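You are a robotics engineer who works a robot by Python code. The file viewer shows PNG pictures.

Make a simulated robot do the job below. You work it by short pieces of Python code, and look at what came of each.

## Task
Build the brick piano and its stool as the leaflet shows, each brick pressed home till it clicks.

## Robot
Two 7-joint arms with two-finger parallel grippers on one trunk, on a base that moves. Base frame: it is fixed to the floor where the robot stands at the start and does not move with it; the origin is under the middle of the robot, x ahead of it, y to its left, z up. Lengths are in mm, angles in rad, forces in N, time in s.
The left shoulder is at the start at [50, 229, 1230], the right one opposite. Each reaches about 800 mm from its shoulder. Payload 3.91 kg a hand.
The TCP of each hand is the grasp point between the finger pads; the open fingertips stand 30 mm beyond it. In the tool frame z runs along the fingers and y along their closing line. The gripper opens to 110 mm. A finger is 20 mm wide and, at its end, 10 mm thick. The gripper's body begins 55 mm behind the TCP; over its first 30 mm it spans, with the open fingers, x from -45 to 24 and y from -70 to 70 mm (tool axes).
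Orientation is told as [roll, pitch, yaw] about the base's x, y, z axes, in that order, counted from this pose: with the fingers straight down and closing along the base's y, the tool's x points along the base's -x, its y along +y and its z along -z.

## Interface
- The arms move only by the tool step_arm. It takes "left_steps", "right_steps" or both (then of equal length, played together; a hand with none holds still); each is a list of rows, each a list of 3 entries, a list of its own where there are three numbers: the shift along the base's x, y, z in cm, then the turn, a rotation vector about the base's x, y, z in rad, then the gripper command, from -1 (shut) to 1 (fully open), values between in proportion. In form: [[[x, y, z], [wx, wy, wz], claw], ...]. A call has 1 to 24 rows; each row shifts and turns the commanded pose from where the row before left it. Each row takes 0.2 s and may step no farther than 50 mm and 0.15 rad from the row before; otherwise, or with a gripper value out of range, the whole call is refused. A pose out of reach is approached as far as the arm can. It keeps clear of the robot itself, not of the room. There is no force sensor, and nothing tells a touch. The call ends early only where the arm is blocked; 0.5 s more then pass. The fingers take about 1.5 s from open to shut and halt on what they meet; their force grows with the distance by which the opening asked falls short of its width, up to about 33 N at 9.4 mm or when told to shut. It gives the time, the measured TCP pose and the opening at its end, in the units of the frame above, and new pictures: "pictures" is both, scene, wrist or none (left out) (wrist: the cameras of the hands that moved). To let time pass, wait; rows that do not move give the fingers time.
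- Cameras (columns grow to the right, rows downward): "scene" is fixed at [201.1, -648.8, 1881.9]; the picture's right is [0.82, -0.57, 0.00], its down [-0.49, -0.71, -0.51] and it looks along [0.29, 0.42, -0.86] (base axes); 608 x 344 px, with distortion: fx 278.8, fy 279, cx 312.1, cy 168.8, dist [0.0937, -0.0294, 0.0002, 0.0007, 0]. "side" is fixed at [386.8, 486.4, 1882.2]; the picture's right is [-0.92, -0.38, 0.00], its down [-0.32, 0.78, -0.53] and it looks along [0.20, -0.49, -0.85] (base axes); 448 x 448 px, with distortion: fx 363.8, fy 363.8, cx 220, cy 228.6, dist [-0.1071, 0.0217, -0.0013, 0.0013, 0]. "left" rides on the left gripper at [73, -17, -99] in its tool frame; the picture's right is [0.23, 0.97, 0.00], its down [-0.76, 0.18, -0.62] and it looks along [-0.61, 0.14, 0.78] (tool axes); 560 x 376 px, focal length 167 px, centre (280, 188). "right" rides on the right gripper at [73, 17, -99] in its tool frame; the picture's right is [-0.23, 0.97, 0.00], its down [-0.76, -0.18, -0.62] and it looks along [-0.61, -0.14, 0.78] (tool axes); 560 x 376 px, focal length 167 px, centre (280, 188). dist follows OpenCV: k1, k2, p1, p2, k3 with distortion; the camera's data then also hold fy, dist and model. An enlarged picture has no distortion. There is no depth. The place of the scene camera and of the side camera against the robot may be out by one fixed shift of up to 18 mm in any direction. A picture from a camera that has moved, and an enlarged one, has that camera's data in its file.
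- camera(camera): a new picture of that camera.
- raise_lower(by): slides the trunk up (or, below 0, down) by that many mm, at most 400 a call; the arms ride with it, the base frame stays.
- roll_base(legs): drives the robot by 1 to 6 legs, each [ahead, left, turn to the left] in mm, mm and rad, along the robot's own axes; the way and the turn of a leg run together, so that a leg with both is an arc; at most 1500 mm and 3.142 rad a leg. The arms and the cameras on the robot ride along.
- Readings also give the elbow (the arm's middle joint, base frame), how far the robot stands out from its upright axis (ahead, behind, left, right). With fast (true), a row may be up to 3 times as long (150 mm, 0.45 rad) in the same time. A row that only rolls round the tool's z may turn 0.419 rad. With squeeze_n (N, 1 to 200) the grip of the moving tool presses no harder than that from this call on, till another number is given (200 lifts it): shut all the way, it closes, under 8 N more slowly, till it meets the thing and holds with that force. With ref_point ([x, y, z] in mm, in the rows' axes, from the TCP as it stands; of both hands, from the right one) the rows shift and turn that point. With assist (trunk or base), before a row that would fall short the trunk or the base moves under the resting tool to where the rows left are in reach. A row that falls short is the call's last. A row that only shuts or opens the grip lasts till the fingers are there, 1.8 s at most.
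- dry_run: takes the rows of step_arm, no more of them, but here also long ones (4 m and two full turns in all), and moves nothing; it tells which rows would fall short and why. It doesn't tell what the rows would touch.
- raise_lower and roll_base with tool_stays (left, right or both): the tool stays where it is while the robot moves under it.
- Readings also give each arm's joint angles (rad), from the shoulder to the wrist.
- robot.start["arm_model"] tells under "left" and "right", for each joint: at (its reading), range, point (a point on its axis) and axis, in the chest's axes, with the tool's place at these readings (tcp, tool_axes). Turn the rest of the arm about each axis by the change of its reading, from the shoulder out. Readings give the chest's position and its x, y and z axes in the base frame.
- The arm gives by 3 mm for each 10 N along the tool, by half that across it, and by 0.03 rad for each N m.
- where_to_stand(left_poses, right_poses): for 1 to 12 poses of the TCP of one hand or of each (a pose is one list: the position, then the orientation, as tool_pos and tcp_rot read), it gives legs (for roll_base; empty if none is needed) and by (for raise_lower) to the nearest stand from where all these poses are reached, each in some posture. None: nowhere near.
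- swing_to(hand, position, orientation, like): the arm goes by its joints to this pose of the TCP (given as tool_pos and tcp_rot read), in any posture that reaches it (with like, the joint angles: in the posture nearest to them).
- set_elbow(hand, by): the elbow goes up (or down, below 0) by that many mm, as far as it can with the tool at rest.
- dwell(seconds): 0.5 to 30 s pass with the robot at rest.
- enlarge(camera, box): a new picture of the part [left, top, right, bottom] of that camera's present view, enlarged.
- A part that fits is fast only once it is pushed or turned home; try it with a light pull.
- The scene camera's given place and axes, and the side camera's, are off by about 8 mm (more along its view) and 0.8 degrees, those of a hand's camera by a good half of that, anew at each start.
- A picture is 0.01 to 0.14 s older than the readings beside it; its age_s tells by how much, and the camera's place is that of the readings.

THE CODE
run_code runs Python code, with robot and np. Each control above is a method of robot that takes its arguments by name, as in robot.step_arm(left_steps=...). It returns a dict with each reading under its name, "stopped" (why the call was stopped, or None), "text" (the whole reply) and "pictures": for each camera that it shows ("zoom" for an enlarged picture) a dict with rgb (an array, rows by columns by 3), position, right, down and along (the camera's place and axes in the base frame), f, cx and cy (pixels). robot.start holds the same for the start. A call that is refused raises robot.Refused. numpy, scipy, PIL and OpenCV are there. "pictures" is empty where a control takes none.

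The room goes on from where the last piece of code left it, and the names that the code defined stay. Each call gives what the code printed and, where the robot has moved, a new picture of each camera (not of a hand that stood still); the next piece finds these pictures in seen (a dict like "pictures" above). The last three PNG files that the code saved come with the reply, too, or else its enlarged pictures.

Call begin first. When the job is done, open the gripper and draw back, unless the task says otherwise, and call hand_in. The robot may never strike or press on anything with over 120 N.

Request:
begin()

```text
The code runs in /workdir/runs/start0.
time: 0.0
left_tool_pos: [412.2, 62.0, 1177.3]
left_tcp_rot: [-0.001, 0.0, -0.001]
left_gripper_width: 110.0
left_joint angles: [1.789, 0.44, -1.391, 1.751, 1.82, -1.798, 1.358]
left_elbow: [332.1, 343.8, 1296.0]
right_tool_pos: [292.2, -198.5, 1186.5]
right_tcp_rot: [0.003, -0.002, 0.001]
right_gripper_width: 110.0
right_joint angles: [1.772, 0.976, -1.189, 2.306, -1.103, 1.883, -1.714]
right_elbow: [232.1, -474.0, 1275.3]
trunk travel left (down, up): [-450.0, 53.0]
robot x, y, heading: [1.6, 1.1, -0.005]
stands out: [457.0, 295.0, 403.0, 541.0]
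chest position: [0.0, -0.5, 1229.7]
chest axes: [[1.0, 0.0, 0.0], [0.0, 1.0, 0.0], [0.0, 0.0, 1.0]]
at 0 s; pictures: scene, right, left, side
```

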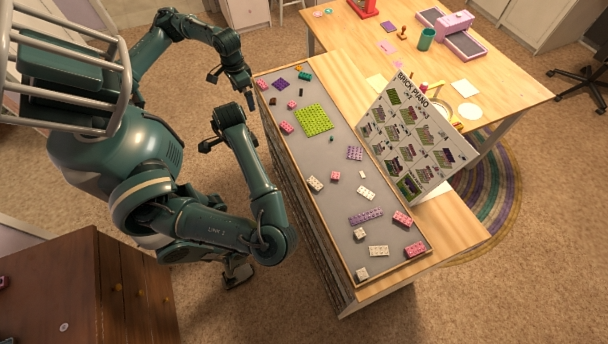

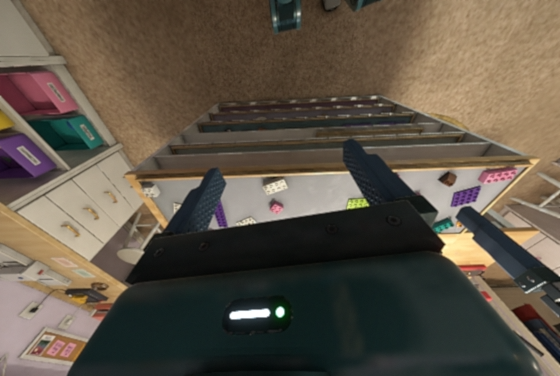

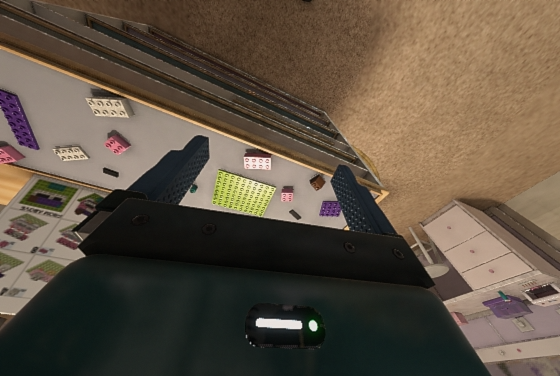

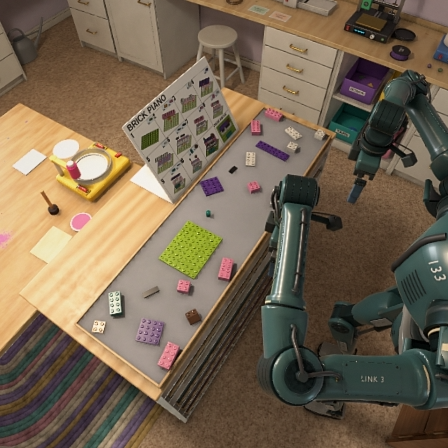

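```python
from PIL import Image
import cv2
def save(p,name): Image.fromarray(p['rgb'] if isinstance(p,dict) else p).save(name)
r=robot.enlarge(camera='scene',box=[350,60,490,210]); print(r['text']); save(r['pictures']['zoom'],'a.png')
r=robot.enlarge(camera='side',box=[115,50,245,210]); save(r['pictures']['zoom'],'b.png')
print({k:v for k,v in r['pictures']['zoom'].items() if k!='rgb'}, r['pictures']['zoom']['rgb'].shape)
print(robot.start.keys())
print(robot.start['arm_model'])
```

```text
2.33 times; it has an f, cx and cy of its own
{'position': array([ 386.8,  486.4, 1882.2]), 'right': array([-0.9239, -0.3827,  0.    ]), 'down': array([-0.3248,  0.784 , -0.529 ]), 'along': array([ 0.2024, -0.4887, -0.8486]), 'f': 981.0, 'cx': 336.3, 'cy': 498.1, 'age_s': 0.05} (448, 448, 3)
dict_keys(['stopped', 'text', 'time', 'left_tool_pos', 'left_tcp_rot', 'left_gripper_width', 'left_joint angles', 'left_elbow', 'right_tool_pos', 'right_tcp_rot', 'right_gripper_width', 'right_joint angles', 'right_elbow', 'trunk travel left (down, up)', 'robot x, y, heading', 'stands out', 'chest position', 'chest axes', 'pictures', 'arm_model'])
{'left': {'at': [1.78896, 0.43895, -1.39138, 1.75057, 1.82073, -1.79717, 1.35787], 'range': [[-1.15192, 2.96706], [-0.40143, 2.56563], [-2.56563, 2.56563], [0.03491, 2.51327], [-2.86234, 2.86234], [-2.00713, 2.00713], [-3.00197, 3.00197]], 'point': [[50.0, 164.6, 0.0], [50.0, 229.0, 0.0], [132.2, 268.5, 18.2], [331.3, 342.9, 66.0], [369.8, 256.7, 92.5], [411.8, 62.4, 138.5], [411.7, 62.4, 83.5]], 'axis': [[0.0, -1.0, 0.0], [-0.2165, 0.0, 0.9763], [-0.8837, -0.425, -0.196], [0.287, -0.1615, -0.9442], [-0.2058, 0.9523, -0.2254], [-0.9775, -0.211, 0.0009], [0.0007, 0.0011, 1.0]], 'slides': [False, False, False, False, False, False, False], 'tcp': [411.7, 62.2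, -51.5], 'tool_axes': [[-1.0, 0.0004, 0.0007], [0.0004, 1.0, -0.0011], [-0.0007, -0.0011, -1.0]]}, 'right': {'at': [1.77133, 0.97546, -1.18805, 2.30523, -1.10235, 1.88321, -1.71356], 'range': [[-1.15192, 2.96706], [-0.40143, 2.56563], [-2.56563, 2.56563], [0.03491, 2.51327], [-2.86234, 2.86234], [-2.00713, 2.00713], [-3.00197, 3.00197]], 'point': [[50.0, -164.6, 0.0], [50.0, -229.0, 0.0], [101.1, -306.0, 10.4], [233.9, -475.3, 45.0], [264.1, -390.2, 83.4], [291.7, -198.3, 146.7], [291.8, -198.1, 91.7]], 'axis': [[0.0, -1.0, 0.0], [0.1993, 0.0, -0.9799], [0.5496, -0.8279, 0.1117], [-0.4879, -0.2095, 0.8474], [0.1351, 0.941, 0.3104], [-0.9898, 0.1427, -0.0018], [0.0022, 0.0028, -1.0]], 'slides': [False, False, False, False, False, False, False], 'tcp': [292.1, -197.8, -43.3], 'tool_axes': [[-1.0, 0.0004, -0.0022], [0.0004, 1.0, 0.0028], [0.0022, 0.0028, -1.0]]}}
at 0 s; pictures: a.png, b.png
```

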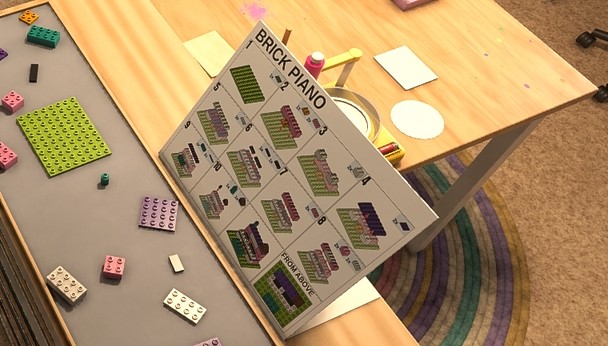

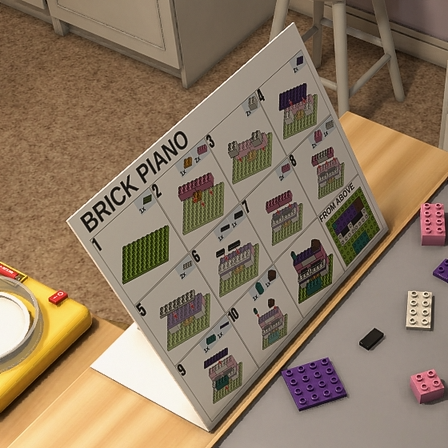

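```python
def zoom(cam,box,name=None):
    r=robot.enlarge(camera=cam,box=[int(b) for b in box]); p=r['pictures']['zoom']
    if name: save(p,name)
    return p
def mosaic(cam,x0,y0,x1,y1,tw,th):
    ps=[]
    for y in range(y0,y1,th):
        for x in range(x0,x1,tw):
            ps.append(zoom(cam,[x,y,x+tw,y+th]))
    return ps
def ray(p,u,v):
    d=np.array(p['along'])+np.array(p['right'])*(u-p['cx'])/p['f']+np.array(p['down'])*(v-p['cy'])/p['f']
    return d/np.linalg.norm(d)
def proj(p,X):
    X=np.asarray(X,float)-p['position']
    z=X@p['along']
    return np.stack([p['cx']+p['f']*(X@p['right'])/z,p['cy']+p['f']*(X@p['down'])/z],-1)
def onz(p,u,v,z):
    d=ray(p,u,v); return p['position']+d*(z-p['position'][2])/d[2]
a=zoom('side',[125,90,200,165],'a.png'); b=zoom('side',[165,65,240,140],'b.png'); c=zoom('side',[145,125,220,200],'c.png')
for k,v in robot.start['pictures'].items(): print(k,{kk:vv for kk,vv in v.items() if kk!='rgb'})
```

```text
scene {'position': array([ 201.1, -648.8, 1881.9]), 'right': array([ 0.8247, -0.5656,  0.    ]), 'down': array([-0.4854, -0.7077, -0.5134]), 'along': array([ 0.2904,  0.4234, -0.8581]), 'f': 278.8, 'cx': 312.1, 'cy': 168.8, 'fy': 279.0, 'dist': array([ 0.0937, -0.0294,  0.0002,  0.0007,  0.    ]), 'model': 'radial', 'age_s': 0.04}
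right {'position': array([ 218. , -180.6, 1285.4]), 'right': array([0.2277, 0.9737, 0.0019]), 'down': array([ 0.7613, -0.1792,  0.6231]), 'along': array([ 0.607 , -0.1405, -0.7822]), 'f': 166.8, 'cx': 280.0, 'cy': 188.0, 'age_s': 0.022}
left {'position': array([ 339.1,   45.8, 1276.7]), 'right': array([-2.257e-01,  9.742e-01, -3.000e-04]), 'down': array([0.7628, 0.1769, 0.622 ]), 'along': array([ 0.606 ,  0.1401, -0.783 ]), 'f': 166.8, 'cx': 280.0, 'cy': 188.0, 'age_s': 0.032}
side {'position': array([ 386.8,  486.4, 1882.2]), 'right': array([-0.9239, -0.3827,  0.    ]), 'down': array([-0.3248,  0.784 , -0.529 ]), 'along': array([ 0.2024, -0.4887, -0.8486]), 'f': 363.8, 'cx': 220.0, 'cy': 228.6, 'fy': 363.8, 'dist': array([-0.1071,  0.0217, -0.0013,  0.0013,  0.    ]), 'model': 'radial', 'age_s': 0.05}
at 0 s; pictures: a.png, b.png, c.png
```

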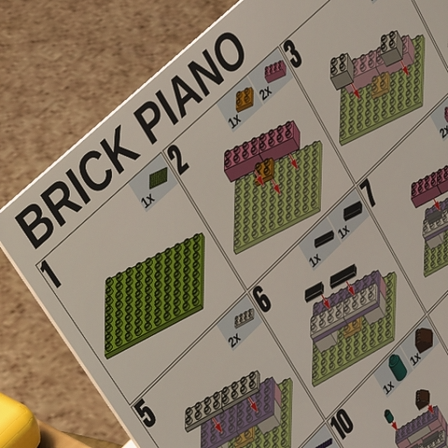

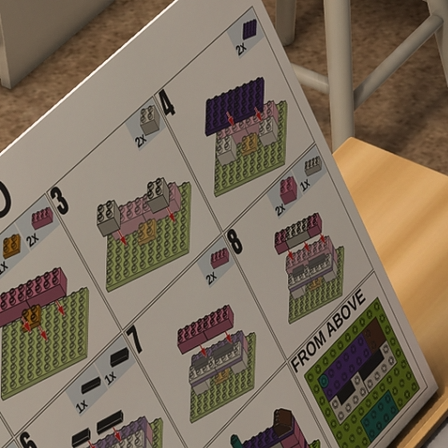

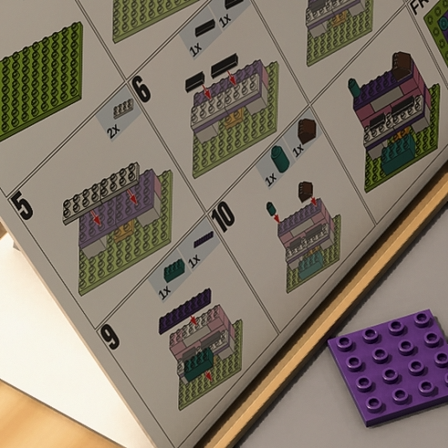

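```python
S0=robot.start['pictures']
def rayd(p,u,v):
    if 'dist' in p:
        K=np.array([[p['f'],0,p['cx']],[0,p.get('fy',p['f']),p['cy']],[0,0,1]])
        x,y=cv2.undistortPoints(np.array([[[u,v]]],float),K,np.array(p['dist']))[0,0]
    else: x,y=(u-p['cx'])/p['f'],(v-p['cy'])/p['f']
    d=np.array(p['along'])+np.array(p['right'])*x+np.array(p['down'])*y
    return d/np.linalg.norm(d)
ray=rayd
def tri(obs):
    A=np.zeros((3,3));b=np.zeros(3)
    for p,u,v in obs:
        d=ray(p,u,v);M=np.eye(3)-np.outer(d,d);A+=M;b+=M@p['position']
    X=np.linalg.solve(A,b)
    res=[np.linalg.norm(np.cross(ray(p,u,v),X-p['position'])) for p,u,v in obs]
    return X.round(1),np.round(res,1)
sc,sd=S0['scene'],S0['side']
for n,a,b in [('TL',(397,69),(122,128)),('TR',(481,154),(205,57)),('BR',(412,207),(238,131)),('BL',(355,124),(173,203)),('plate',(313,119),(191,249)),('purple',(354,153),(210,186)),('tealround',(331,139),(208,213)),('white',(362,274),(320,134)),('orange',(299,68),(98,327)),('tray near left',(252,75),(163,389)),('tray near right',(355,288),(334,134)),('tray far right',(434,251),(268,103)),('tray far left',(306,61),(77,325))]:
    print(n,tri([(sc,*a),(sd,*b)]))
zoom('scene',[245,50,365,170],'a.png');zoom('scene',[300,160,440,300],'b.png');zoom('side',[70,195,270,395],'c.png')
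```

```text
TL (array([ 939.2, -124. , 1174.6]), array([0.1, 0.1]))
TR (array([ 872.8, -539.9, 1172.4]), array([8.1, 8.1]))
BR (array([ 733.6, -513.5,  907. ]), array([9.1, 9.1]))
BL (array([799.5, -97.4, 929.4]), array([7.1, 7.1]))
plate (array([671.1,  34.2, 925.2]), array([3.2, 3.2]))
purple (array([ 712.1, -210.2,  921.3]), array([0.4, 0.4]))
tealround (array([ 672.5, -102.3,  928.7]), array([0.7, 0.7]))
white (array([ 430.6, -593. ,  928.6]), array([2.7, 2.7]))
orange (array([803.8, 350.3, 921.8]), array([2.3, 2.3]))
tray near left (array([572.4, 422.1, 935.6]), array([8., 8.]))
tray near right (array([ 383.4, -611.8,  931.5]), array([4.7, 4.7]))
tray far right (array([ 664.4, -668.3,  943.8]), array([5.2, 5.2]))
tray far left (array([859.1, 369.6, 925.4]), array([2.6, 2.6]))
at 0 s; pictures: a.png, b.png, c.png
```

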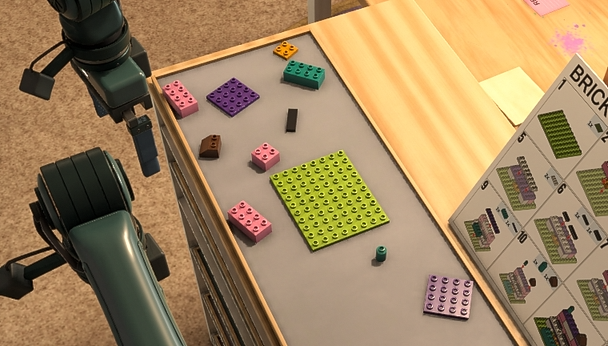

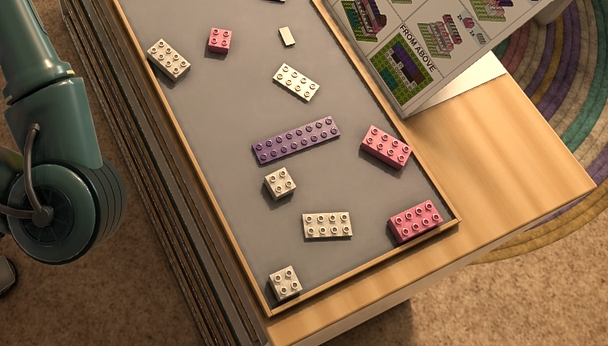

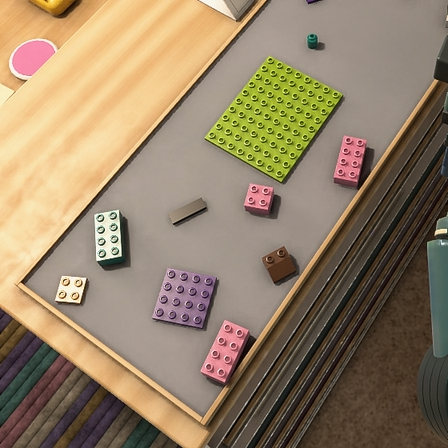

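```python
from scipy.spatial.transform import Rotation as Rot
R0=np.diag([-1.,1,-1])
def Rm(rpy): return Rot.from_euler('xyz',rpy).as_matrix()@R0
def rpy_of(R): return Rot.from_matrix(R@R0).as_euler('xyz')
ST={'r':robot.start}
GR={'left':1.0,'right':1.0}
def upd(r):
    ST['r']=r; return r
def pose(h):
    r=ST['r']; return np.array(r[h+'_tool_pos'],float),Rm(r[h+'_tcp_rot'])
def rows_to(p0,Ra,p1,Rb,g,step=40,rstep=0.13,nmin=1):
    d=np.array(p1,float)-p0; w=Rot.from_matrix(Rb@Ra.T).as_rotvec()
    n=int(max(nmin,np.ceil(np.linalg.norm(d)/step),np.ceil(np.linalg.norm(w)/rstep)))
    return [[list(map(float,d/n/10)),list(map(float,w/n)),float(g)] for _ in range(n)]
def show(h):
    r=ST['r']; print(h,'t',r['time'],np.round(r[h+'_tool_pos'],1),np.round(r[h+'_tcp_rot'],3),'w',r[h+'_gripper_width'],'stopped',r['stopped'])
def run(h,rows,**k):
    for i in range(0,len(rows),24):
        r=upd(robot.step_arm(**{h+'_steps':rows[i:i+24]},**k))
        if r['stopped']: print('STOP',r['stopped']); break
    return r
def go(h,p,rpy=None,g=None,step=40,rstep=0.13,quiet=False,**k):
    p0,Ra=pose(h)
    Rb=Ra if rpy is None else (np.array(rpy) if np.ndim(rpy)==2 else Rm(rpy))
    if g is not None: GR[h]=g
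    r=run(h,rows_to(p0,Ra,p,Rb,GR[h],step,rstep),**k)
    if not quiet: show(h)
    return r
def dry(h,p,rpy):
    p0,Ra=pose(h)
    return robot.dry_run(**{h+'_steps':rows_to(p0,Ra,p,Rm(rpy),GR[h],100,0.3)})['text']
print(dry('right',[660,-309,1225],[0,-1.0,-0.16]))
r=go('right',[660,-309,1225],[0,-1.0,-0.16]); print(r['text'])
```

```text
every row is in reach
right t 2.5 [ 658.5 -307.7 1224.4] [ 0.002 -0.999 -0.161] w 110.0 stopped None
time: 2.5
left_tool_pos: [412.2, 62.0, 1177.3]
left_tcp_rot: [0.001, 0.0, -0.001]
left_gripper_width: 110.0
left_joint angles: [1.787, 0.44, -1.393, 1.752, 1.819, -1.796, 1.358]
left_elbow: [332.1, 343.8, 1296.0]
right_tool_pos: [658.5, -307.7, 1224.4]
right_tcp_rot: [0.002, -0.999, -0.161]
right_gripper_width: 110.0
right_joint angles: [1.651, 0.866, -1.382, 1.546, -2.285, 1.155, -2.22]
right_elbow: [262.9, -453.4, 1251.4]
right joints allow a turn about the tool's z of: [5.76, -0.873]
trunk travel left (down, up): [-450.0, 53.0]
robot x, y, heading: [1.6, 1.1, -0.005]
stands out: [699.0, 295.0, 403.0, 519.0]
chest position: [0.4, -0.6, 1230.9]
chest axes: [[1.0, 0.0, 0.0], [0.0, 1.0, 0.0001], [0.0, -0.0001, 1.0]]
at 2 s; pictures: scene, right, side
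```

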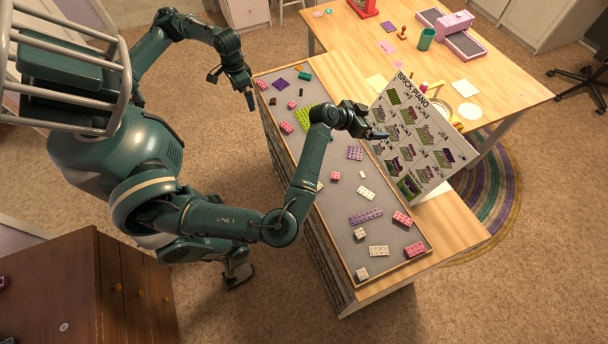

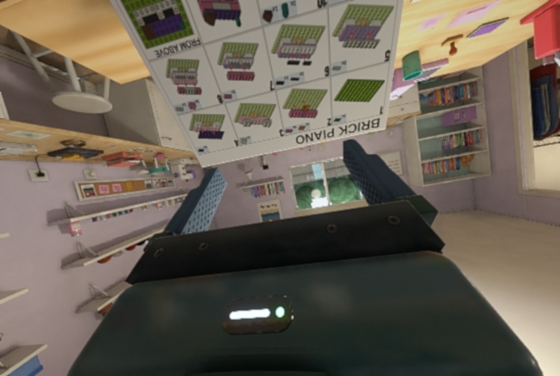

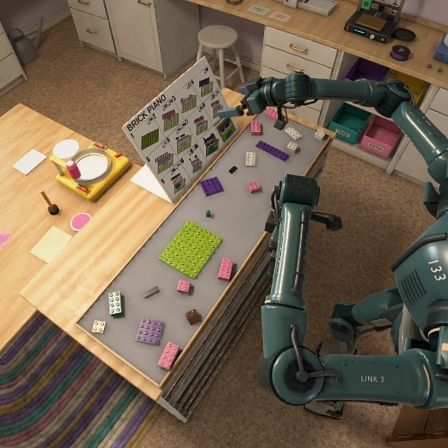

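```python
r=go('right',[670,-309,1150],[0,-0.85,-0.16])
def ortho(cam,O,U,V,w,h,s,tile=None,base=None):
    """picture of plane: pixel(i,j)=O+U*i/s+V*j/s ; tiles enlarged"""
    if base is None: base=robot.camera(camera=cam)['pictures'][cam]
    H,W=base['rgb'].shape[:2]
    jj,ii=np.mgrid[0:int(h*s),0:int(w*s)]
    X=np.array(O,float)+ii[...,None]/s*np.array(U)+jj[...,None]/s*np.array(V)
    uv=proj(base,X)
    u0,v0=np.clip(uv.reshape(-1,2).min(0)-2,0,[W,H]);u1,v1=np.clip(uv.reshape(-1,2).max(0)+2,0,[W,H])
    tw,th=tile or (W//6,H//6)
    out=np.zeros(X.shape[:2]+(3,),np.uint8)
    for y in np.arange(v0,v1,th-4):
        for x in np.arange(u0,u1,tw-4):
            x_=int(min(x,W-tw));y_=int(min(y,H-th))
            m=(uv[...,0]>=x_)&(uv[...,0]<x_+tw)&(uv[...,1]>=y_)&(uv[...,1]<y_+th)
            if not m.any(): continue
            p=zoom(cam,[x_,y_,x_+tw,y_+th]); q=proj(p,X).astype(np.float32)
            hh,ww=p['rgb'].shape[:2]
            m=(q[...,0]>=1)&(q[...,0]<ww-2)&(q[...,1]>=1)&(q[...,1]<hh-2)
            im=cv2.remap(p['rgb'],q[...,0],q[...,1],cv2.INTER_CUBIC); out[m]=im[m]
    return out
TL=np.array([939.2,-124,1174.6]);LU=np.array([-66.4,-416,0]);LU/=np.linalg.norm(LU)
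LV=np.array([-139.5,22.3,-255.]);LV/=np.linalg.norm(LV)
import time;t=time.time()
im=ortho('right',TL-15*LU-15*LV,LU,LV,450,330,3.5);save(im,'a.png');print(time.time()-t)
```

```text
right t 3.5 [ 671.5 -309.7 1151. ] [-0.001 -0.854 -0.159] w 110.0 stopped None
13.500056982040405
at 4 s; pictures: scene, right, side, a.png
```

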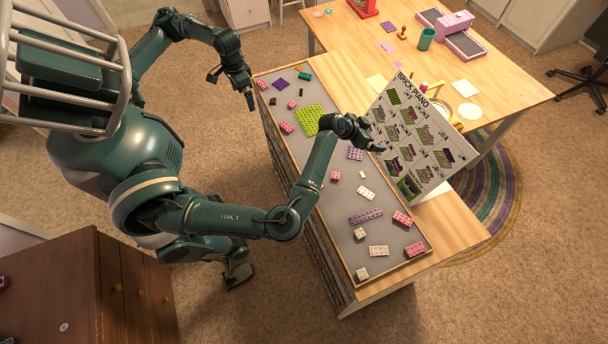

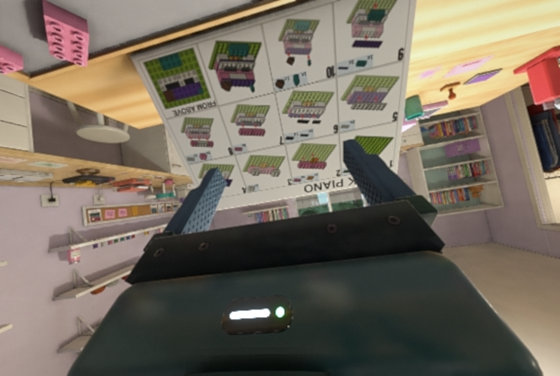

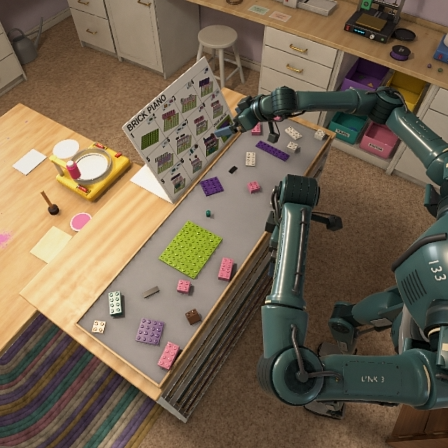

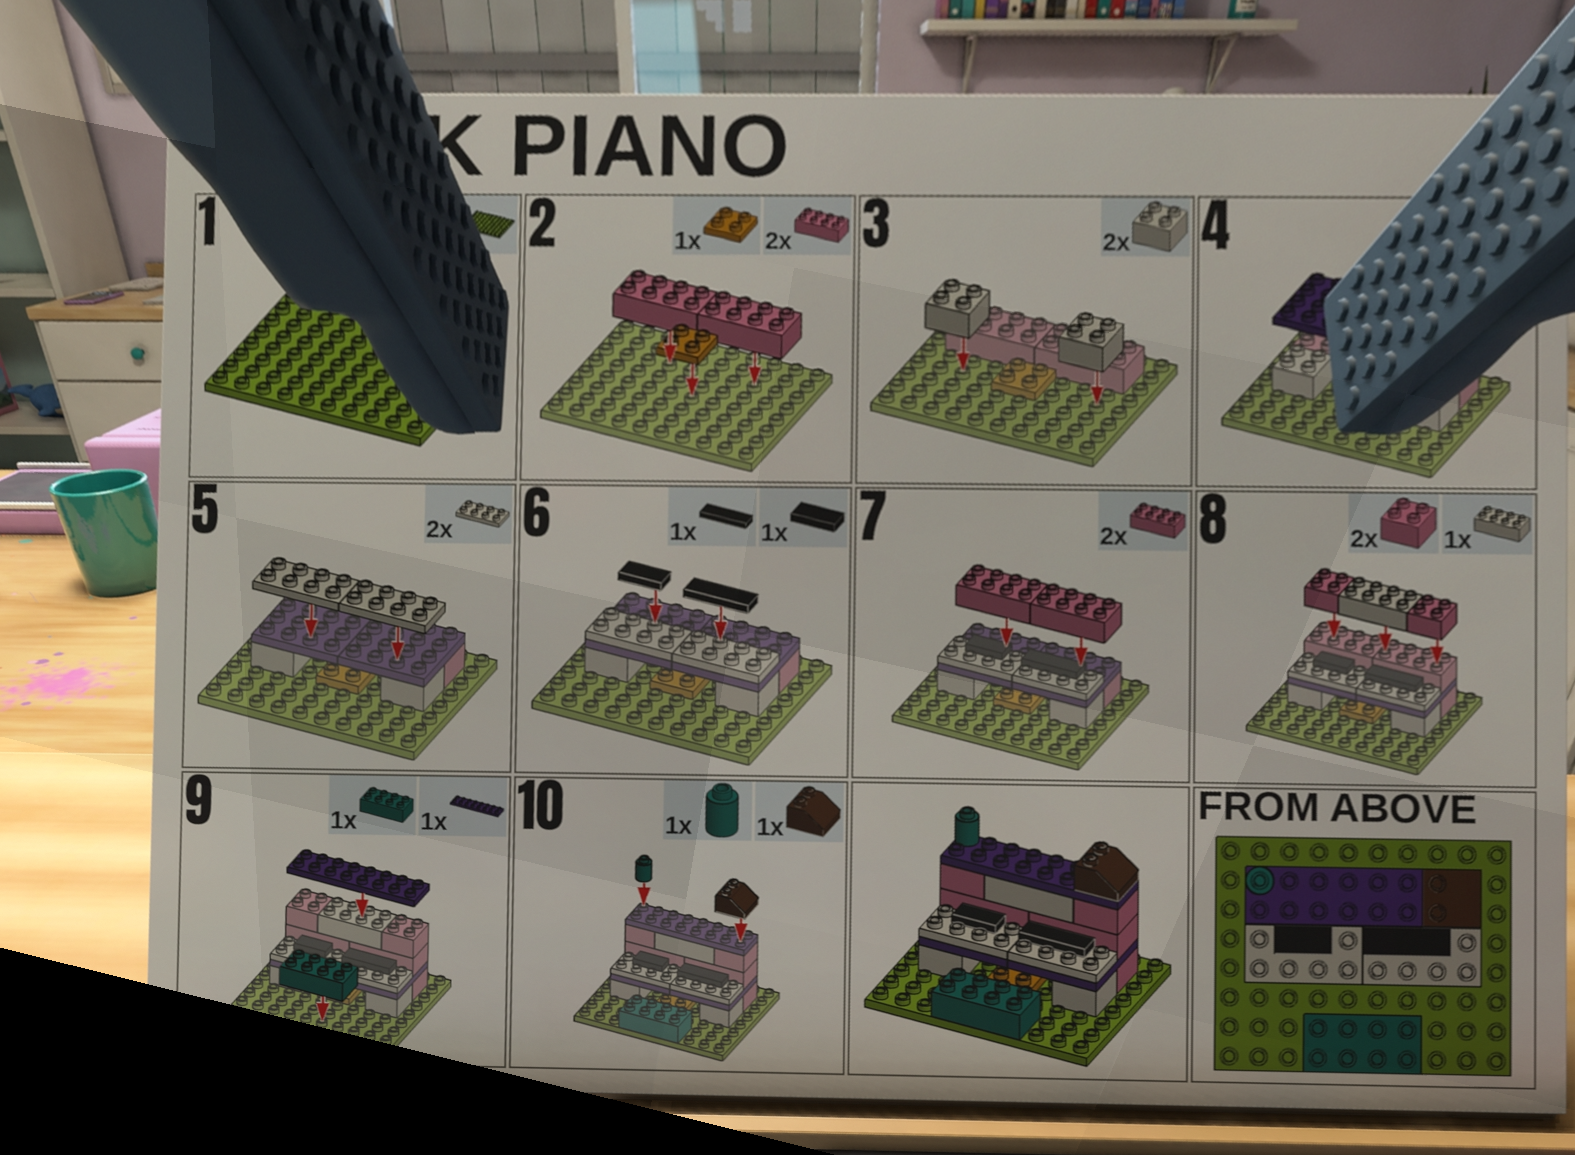

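```python
im=ortho('right',TL+185*LU+200*LV,LU,LV,230,100,6);save(im,'c.png')
r=go('right',[720,-370,1215],[0,-0.95,-0.16])
im=ortho('right',TL+130*LU+35*LV,LU,LV,200,90,8);save(im,'a.png')
im=ortho('right',TL+230*LU+35*LV,LU,LV,200,90,8);save(im,'b.png')
```

```text
right t 4.6 [ 721.1 -370.5 1214.7] [ 0.002 -0.944 -0.162] w 110.0 stopped None
at 5 s; pictures: scene, right, side, c.png, a.png, b.png
```

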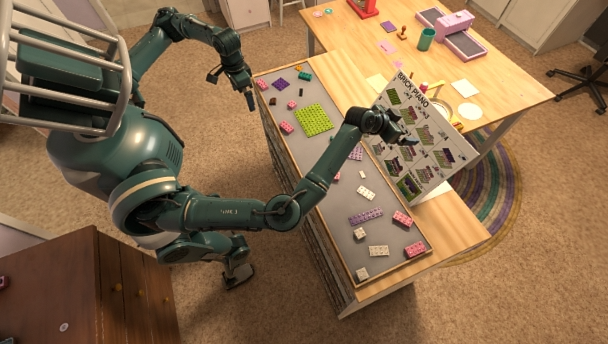

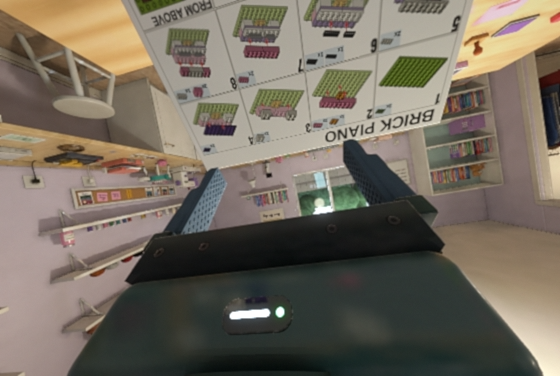

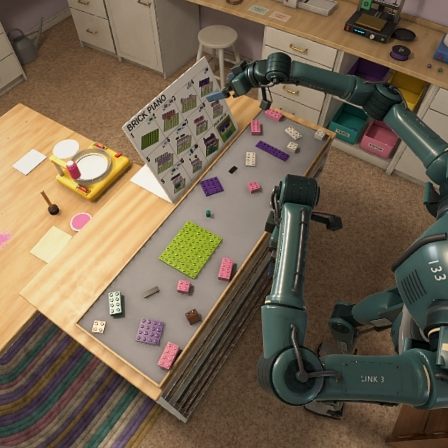

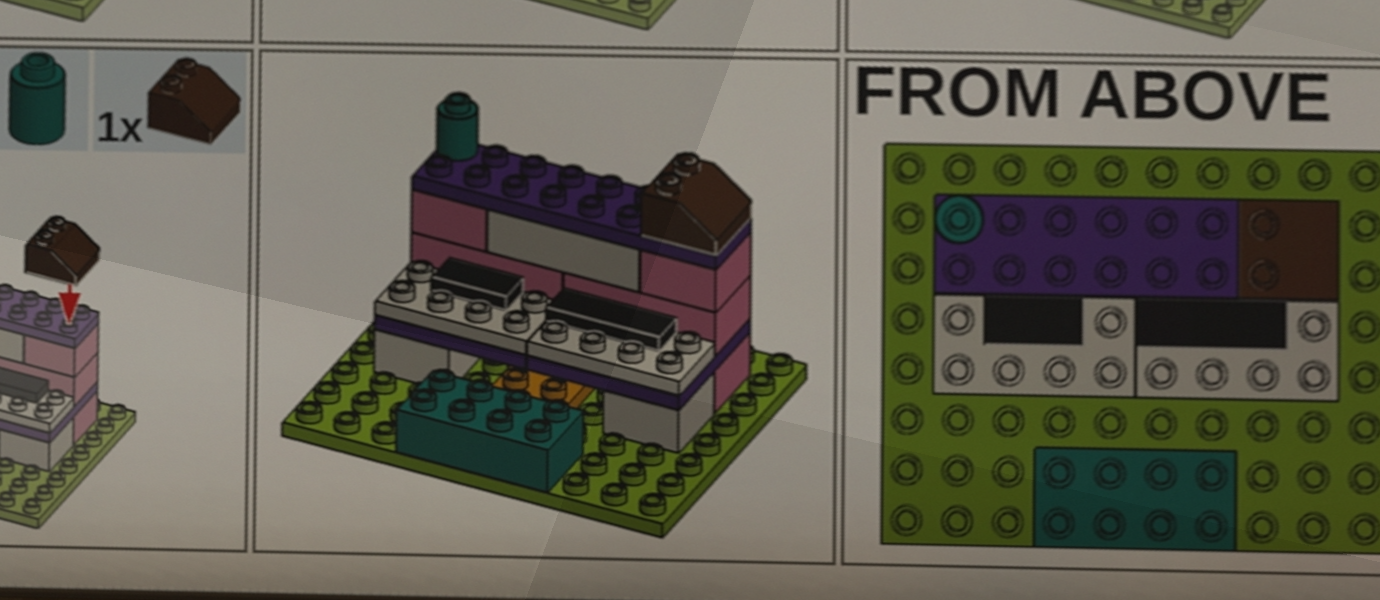

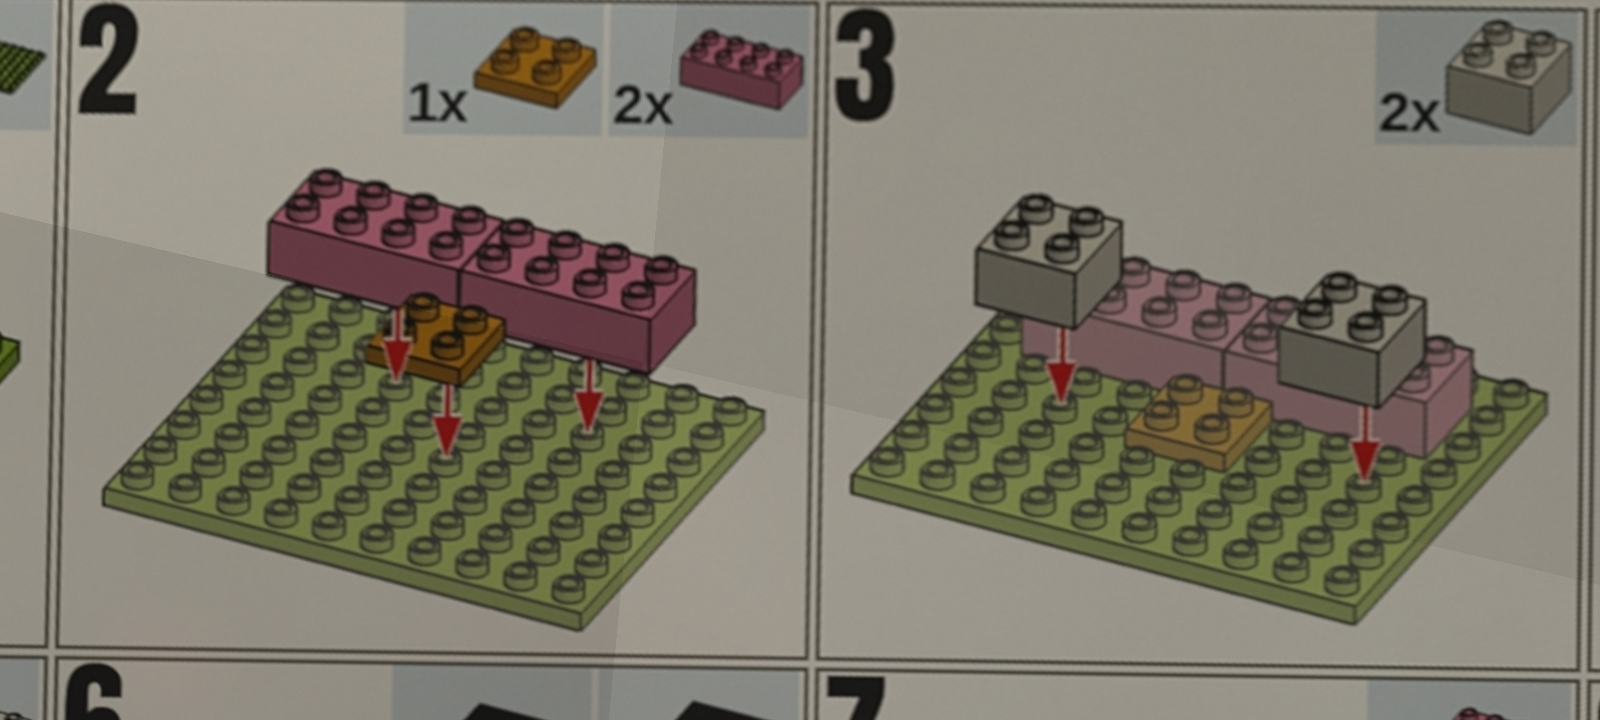

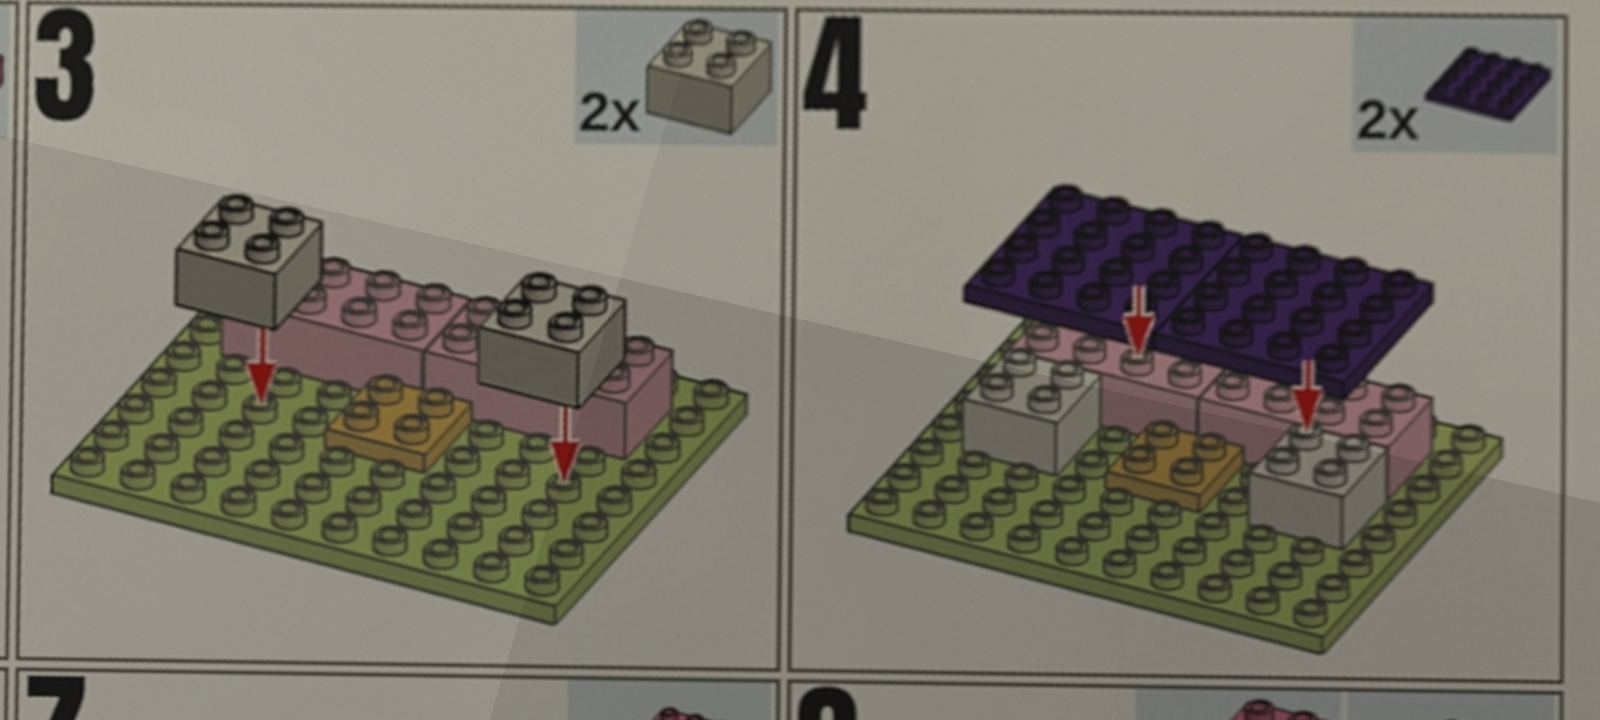

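```python
r=go('right',[330,-220,1150],[0,0,0]); 
r=go('left',[330,200,1150],[0,0,0]); print(r['stands out'])
r=upd(robot.roll_base(legs=[[0,0,-0.175],[170,80,0]])); print(r['text'])
```

```text
right t 7.2 [ 328.5 -220.2 1150.2] [-0.002 -0.006  0.004] w 110.0 stopped None
left t 8.7 [ 330.6  200.5 1152.2] [-0.003 -0.001 -0.003] w 110.0 stopped None
[375.0, 295.0, 539.0, 551.0]
time: 11.2
left_tool_pos: [543.1, 186.7, 1150.7]
left_tcp_rot: [-0.001, 0.002, -0.183]
left_gripper_width: 110.0
left_joint angles: [1.789, 0.984, -1.389, 2.234, 1.895, -1.775, 1.293]
left_elbow: [494.8, 474.9, 1274.0]
right_tool_pos: [466.4, -227.9, 1149.4]
right_tcp_rot: [0.001, -0.003, -0.178]
right_gripper_width: 110.0
right_joint angles: [1.723, 1.052, -1.321, 2.25, -1.267, 1.815, -1.901]
right_elbow: [306.6, -471.0, 1261.4]
trunk travel left (down, up): [-450.0, 53.0]
robot x, y, heading: [184.7, 52.5, -0.177]
stands out: [376.0, 295.0, 539.0, 550.0]
chest position: [181.0, 49.1, 1229.5]
chest axes: [[0.9837, -0.1797, -0.0006], [0.1797, 0.9837, -0.0003], [0.0007, 0.0002, 1.0]]
at 11 s; pictures: scene, right, left, side
```

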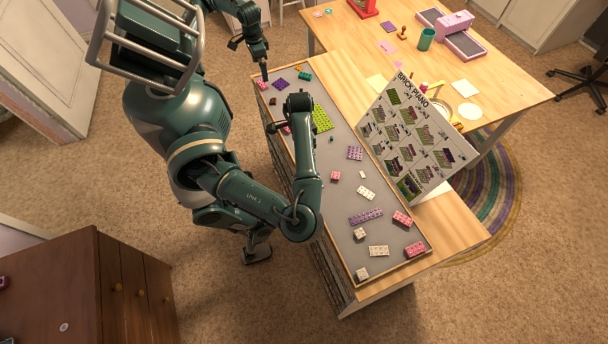

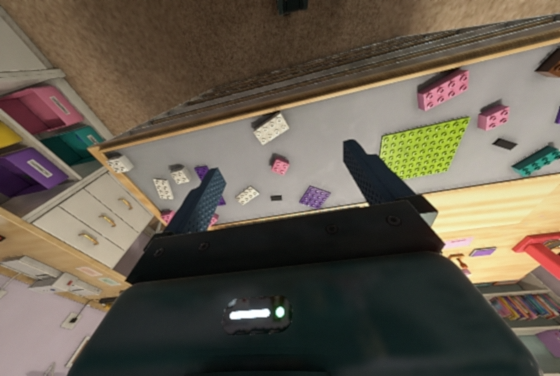

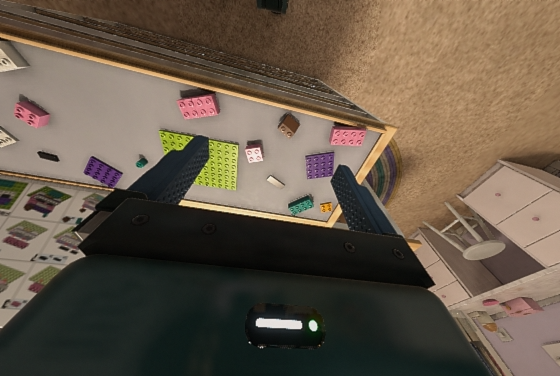

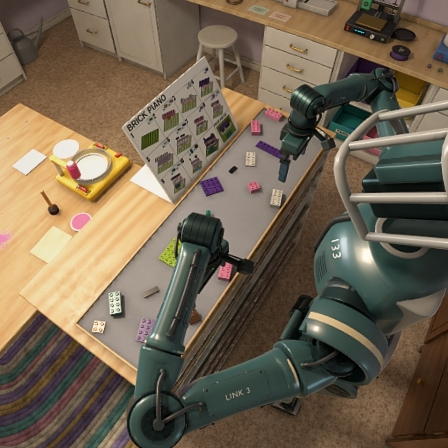

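```python
r=go('left',[690,34,1040],[0,0,-0.18]); print(r['text'])
base=robot.camera(camera='left')['pictures']['left']
print({k:v for k,v in base.items() if k!='rgb'})
p=zoom('left',[140,20,420,208],'a.png');print({k:v for k,v in p.items() if k!='rgb'},p['rgb'].shape)
p=zoom('left',[234,80,327,142],'b.png');print({k:v for k,v in p.items() if k!='rgb'},p['rgb'].shape)
im=ortho('left',[780,150,925],[0,-1,0],[-1,0,0],230,220,5);save(im,'c.png')
```

```text
left t 12.9 [ 689.5   35.7 1040.3] [ 0.003  0.006 -0.181] w 110.0 stopped None
time: 12.9
left_tool_pos: [689.5, 35.7, 1040.3]
left_tcp_rot: [0.003, 0.006, -0.181]
left_gripper_width: 110.0
left_joint angles: [1.559, 0.403, -1.56, 1.482, 1.562, -1.578, 1.077]
left_elbow: [579.5, 313.0, 1230.5]
right_tool_pos: [466.2, -227.9, 1149.5]
right_tcp_rot: [0.001, -0.003, -0.178]
right_gripper_width: 110.0
right_joint angles: [1.717, 1.054, -1.325, 2.253, -1.274, 1.81, -1.901]
right_elbow: [309.1, -471.6, 1264.3]
left joints allow a turn about the tool's z of: [4.014, -1.92]
trunk travel left (down, up): [-450.0, 53.0]
robot x, y, heading: [185.2, 52.6, -0.177]
stands out: [549.0, 295.0, 393.0, 551.0]
chest position: [180.7, 48.5, 1233.2]
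chest axes: [[0.9837, -0.1797, 0.0001], [0.1797, 0.9837, 0.0], [-0.0001, 0.0001, 1.0]]
{'position': array([ 613.1,   32.3, 1139.5]), 'right': array([-4.740e-02,  9.989e-01,  8.000e-04]), 'down': array([0.7836, 0.0367, 0.6201]), 'along': array([ 0.6195,  0.03  , -0.7844]), 'f': 166.8, 'cx': 280.0, 'cy': 188.0, 'age_s': 0.051}
{'position': array([ 613.1,   32.3, 1139.5]), 'right': array([-4.740e-02,  9.989e-01,  8.000e-04]), 'down': array([0.7836, 0.0367, 0.6201]), 'along': array([ 0.6195,  0.03  , -0.7844]), 'f': 333.7, 'cx': 280.0, 'cy': 336.0, 'age_s': 0.051} (376, 560, 3)
{'position': array([ 613.1,   32.3, 1139.5]), 'right': array([-4.740e-02,  9.989e-01,  8.000e-04]), 'down': array([0.7836, 0.0367, 0.6201]), 'along': array([ 0.6195,  0.03  , -0.7844]), 'f': 1004.6, 'cx': 277.0, 'cy': 651.7, 'age_s': 0.051} (376, 560, 3)
at 13 s; pictures: scene, left, side, a.png, b.png, c.png
```

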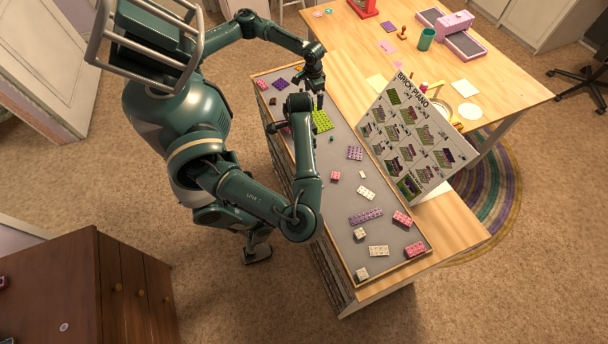

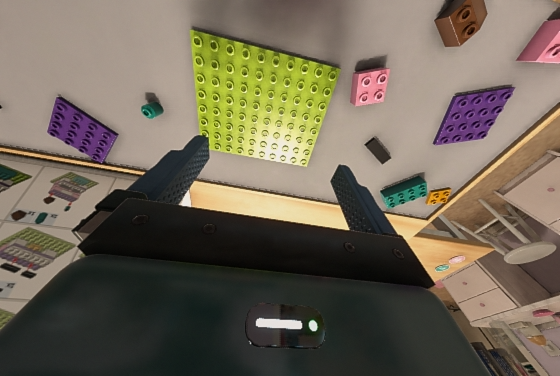

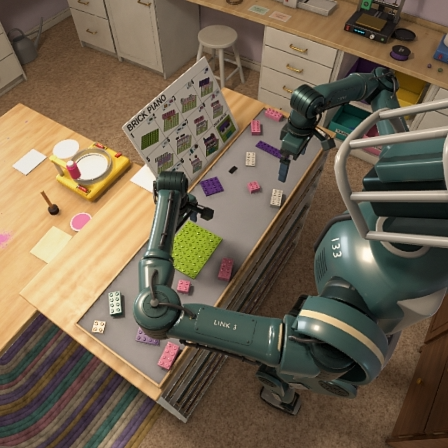

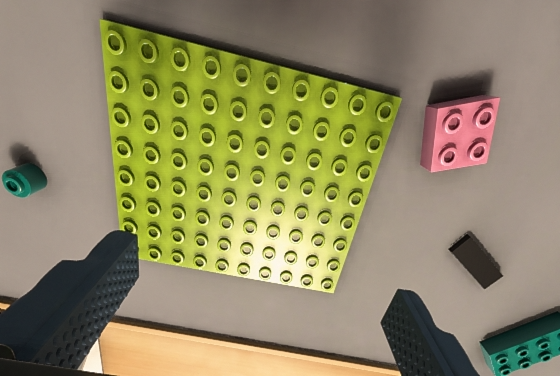

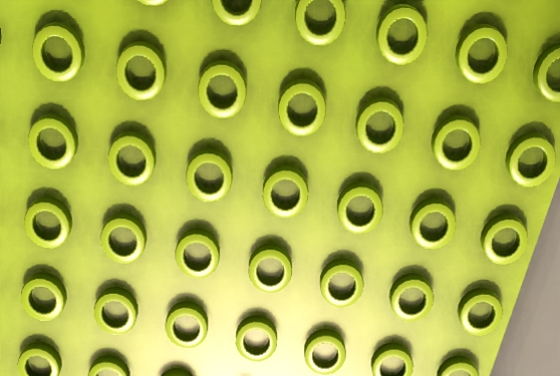

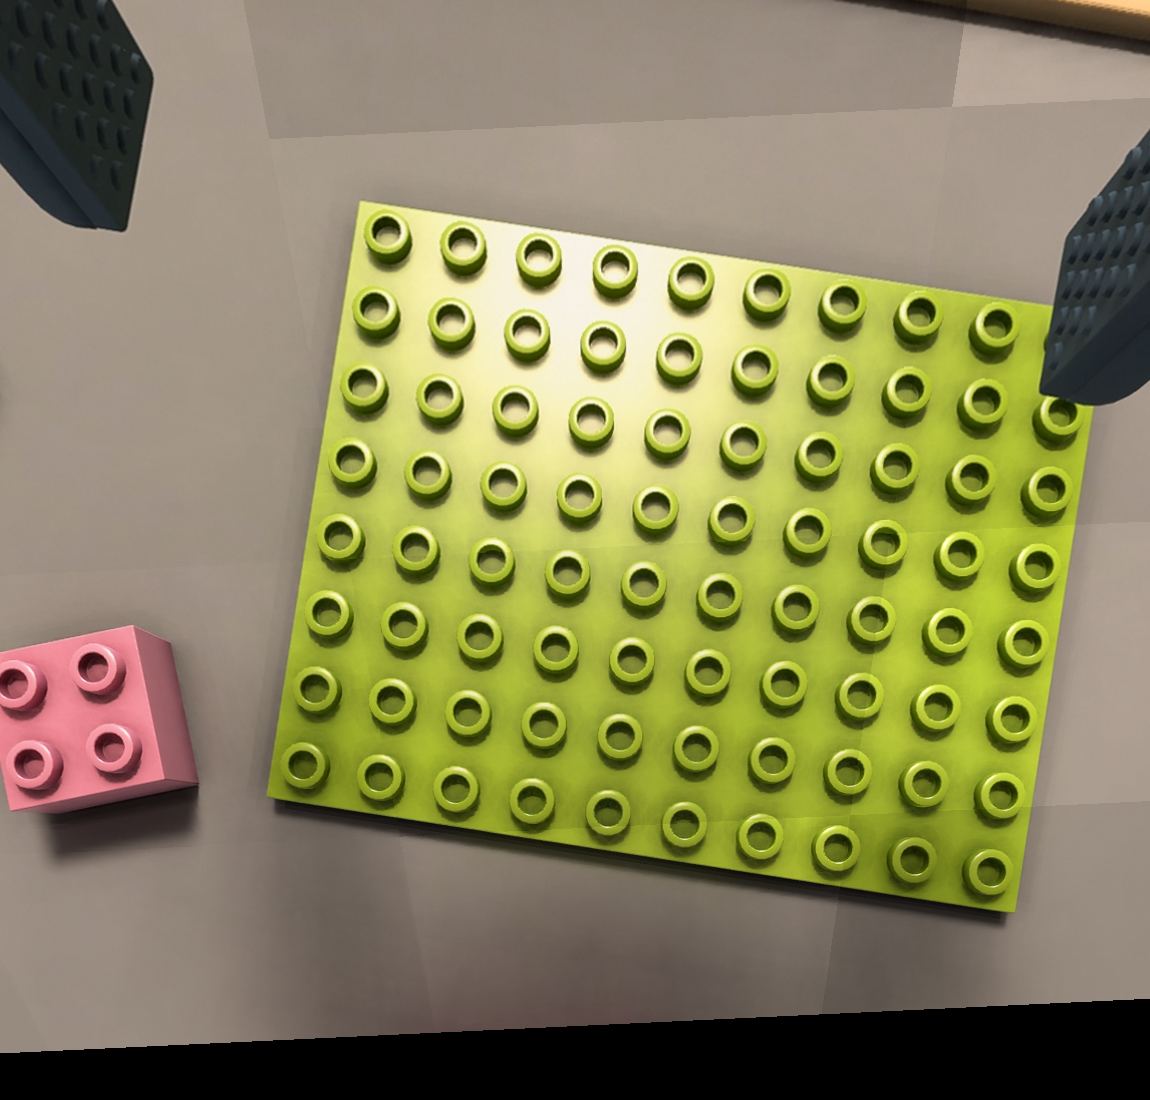

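```python
class Shot:
    """hi-res composite of a hand camera's view; pixel coords continuous, in base picture units"""
    def __init__(s,cam,box=(100,0,460,210),k=6):
        s.cam=cam; s.k=k
        r=robot.camera(camera=cam); b=r['pictures'][cam]; s.base=b
        s.tp,s.tR=pose(cam); s.w=ST['r'][cam+'_gripper_width']
        s.f=b['f'];s.cx=b['cx'];s.cy=b['cy']
        tw,th=int(round(560/k)),int(round(376/k))
        x0,y0,x1,y1=[int(v) for v in (max(box[0],0),max(box[1],0),min(box[2],560),min(box[3],376))]
        x1=max(x1,min(560,x0+tw));x0=min(x0,x1-tw);y1=max(y1,min(376,y0+th));y0=min(y0,y1-th)
        nx=max(1,int(np.ceil((x1-x0-4)/(tw-4))));ny=max(1,int(np.ceil((y1-y0-4)/(th-4))))
        s.x0,s.y0=x0,y0
        W,H=(x1-x0)*k,(y1-y0)*k
        acc=np.zeros((H,W,3),np.float32);wt=np.zeros((H,W),np.float32)
        jj,ii=np.mgrid[0:H,0:W].astype(np.float32)
        U=((ii+.5)/k+x0-s.cx)/s.f;V=((jj+.5)/k+y0-s.cy)/s.f
        ref=cv2.remap(b['rgb'],(ii+.5)/k+x0-.5,(jj+.5)/k+y0-.5,cv2.INTER_LINEAR,borderMode=cv2.BORDER_REPLICATE).astype(np.float32)
        for y in np.linspace(y0,y1-th,ny).round():
            for x in np.linspace(x0,x1-tw,nx).round():
                p=zoom(cam,[x,y,x+tw,y+th])
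                fz=p['f']/s.f
                qu=(U*p['f']+p['cx']-.5).astype(np.float32);qv=(V*p['f']+p['cy']-.5).astype(np.float32)
                w=np.clip(np.minimum(np.minimum(qu,559-qu),np.minimum(qv,375-qv))+1,0,20).astype(np.float32)
                im=cv2.remap(p['rgb'],qu,qv,cv2.INTER_CUBIC,borderMode=cv2.BORDER_REPLICATE).astype(np.float32)
                m=(w>5)&(im.max(2)<245)&(ref.max(2)<245)
                g=ref[m].mean(0)/im[m].mean(0) if m.sum()>500 else 1
                acc+=im*g*w[...,None];wt+=w
        s.img=np.clip(acc/np.maximum(wt,1e-6)[...,None],0,255).astype(np.uint8)
    def px(s,Xc):  # camera-frame points -> index coords in s.img
        Xc=np.asarray(Xc,float)
        return np.stack([(s.f*Xc[...,0]/Xc[...,2]+s.cx-s.x0)*s.k-.5,(s.f*Xc[...,1]/Xc[...,2]+s.cy-s.y0)*s.k-.5],-1)
    def unpx(s,u,v):
        return np.array([((u+.5)/s.k+s.x0-s.cx)/s.f,((v+.5)/s.k+s.y0-s.cy)/s.f,1.])
r=go('left',[670,34,980],[0,0,-0.153],g=-0.3)
run('left',[[[0,0,0],[0,0,0],-0.3]]);show('left')
t=time.time();s1=Shot('left',(140,20,420,205));print(time.time()-t);save(s1.img,'a.png')
```

```text
left t 13.8 [668.2  33.9 980.2] [-0.003 -0.01  -0.15 ] w 45.8 stopped None
left t 14.1 [668.4  33.9 980.2] [-0.003 -0.01  -0.15 ] w 38.9 stopped None
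18.846741437911987
at 14 s; pictures: scene, left, side, a.png
```

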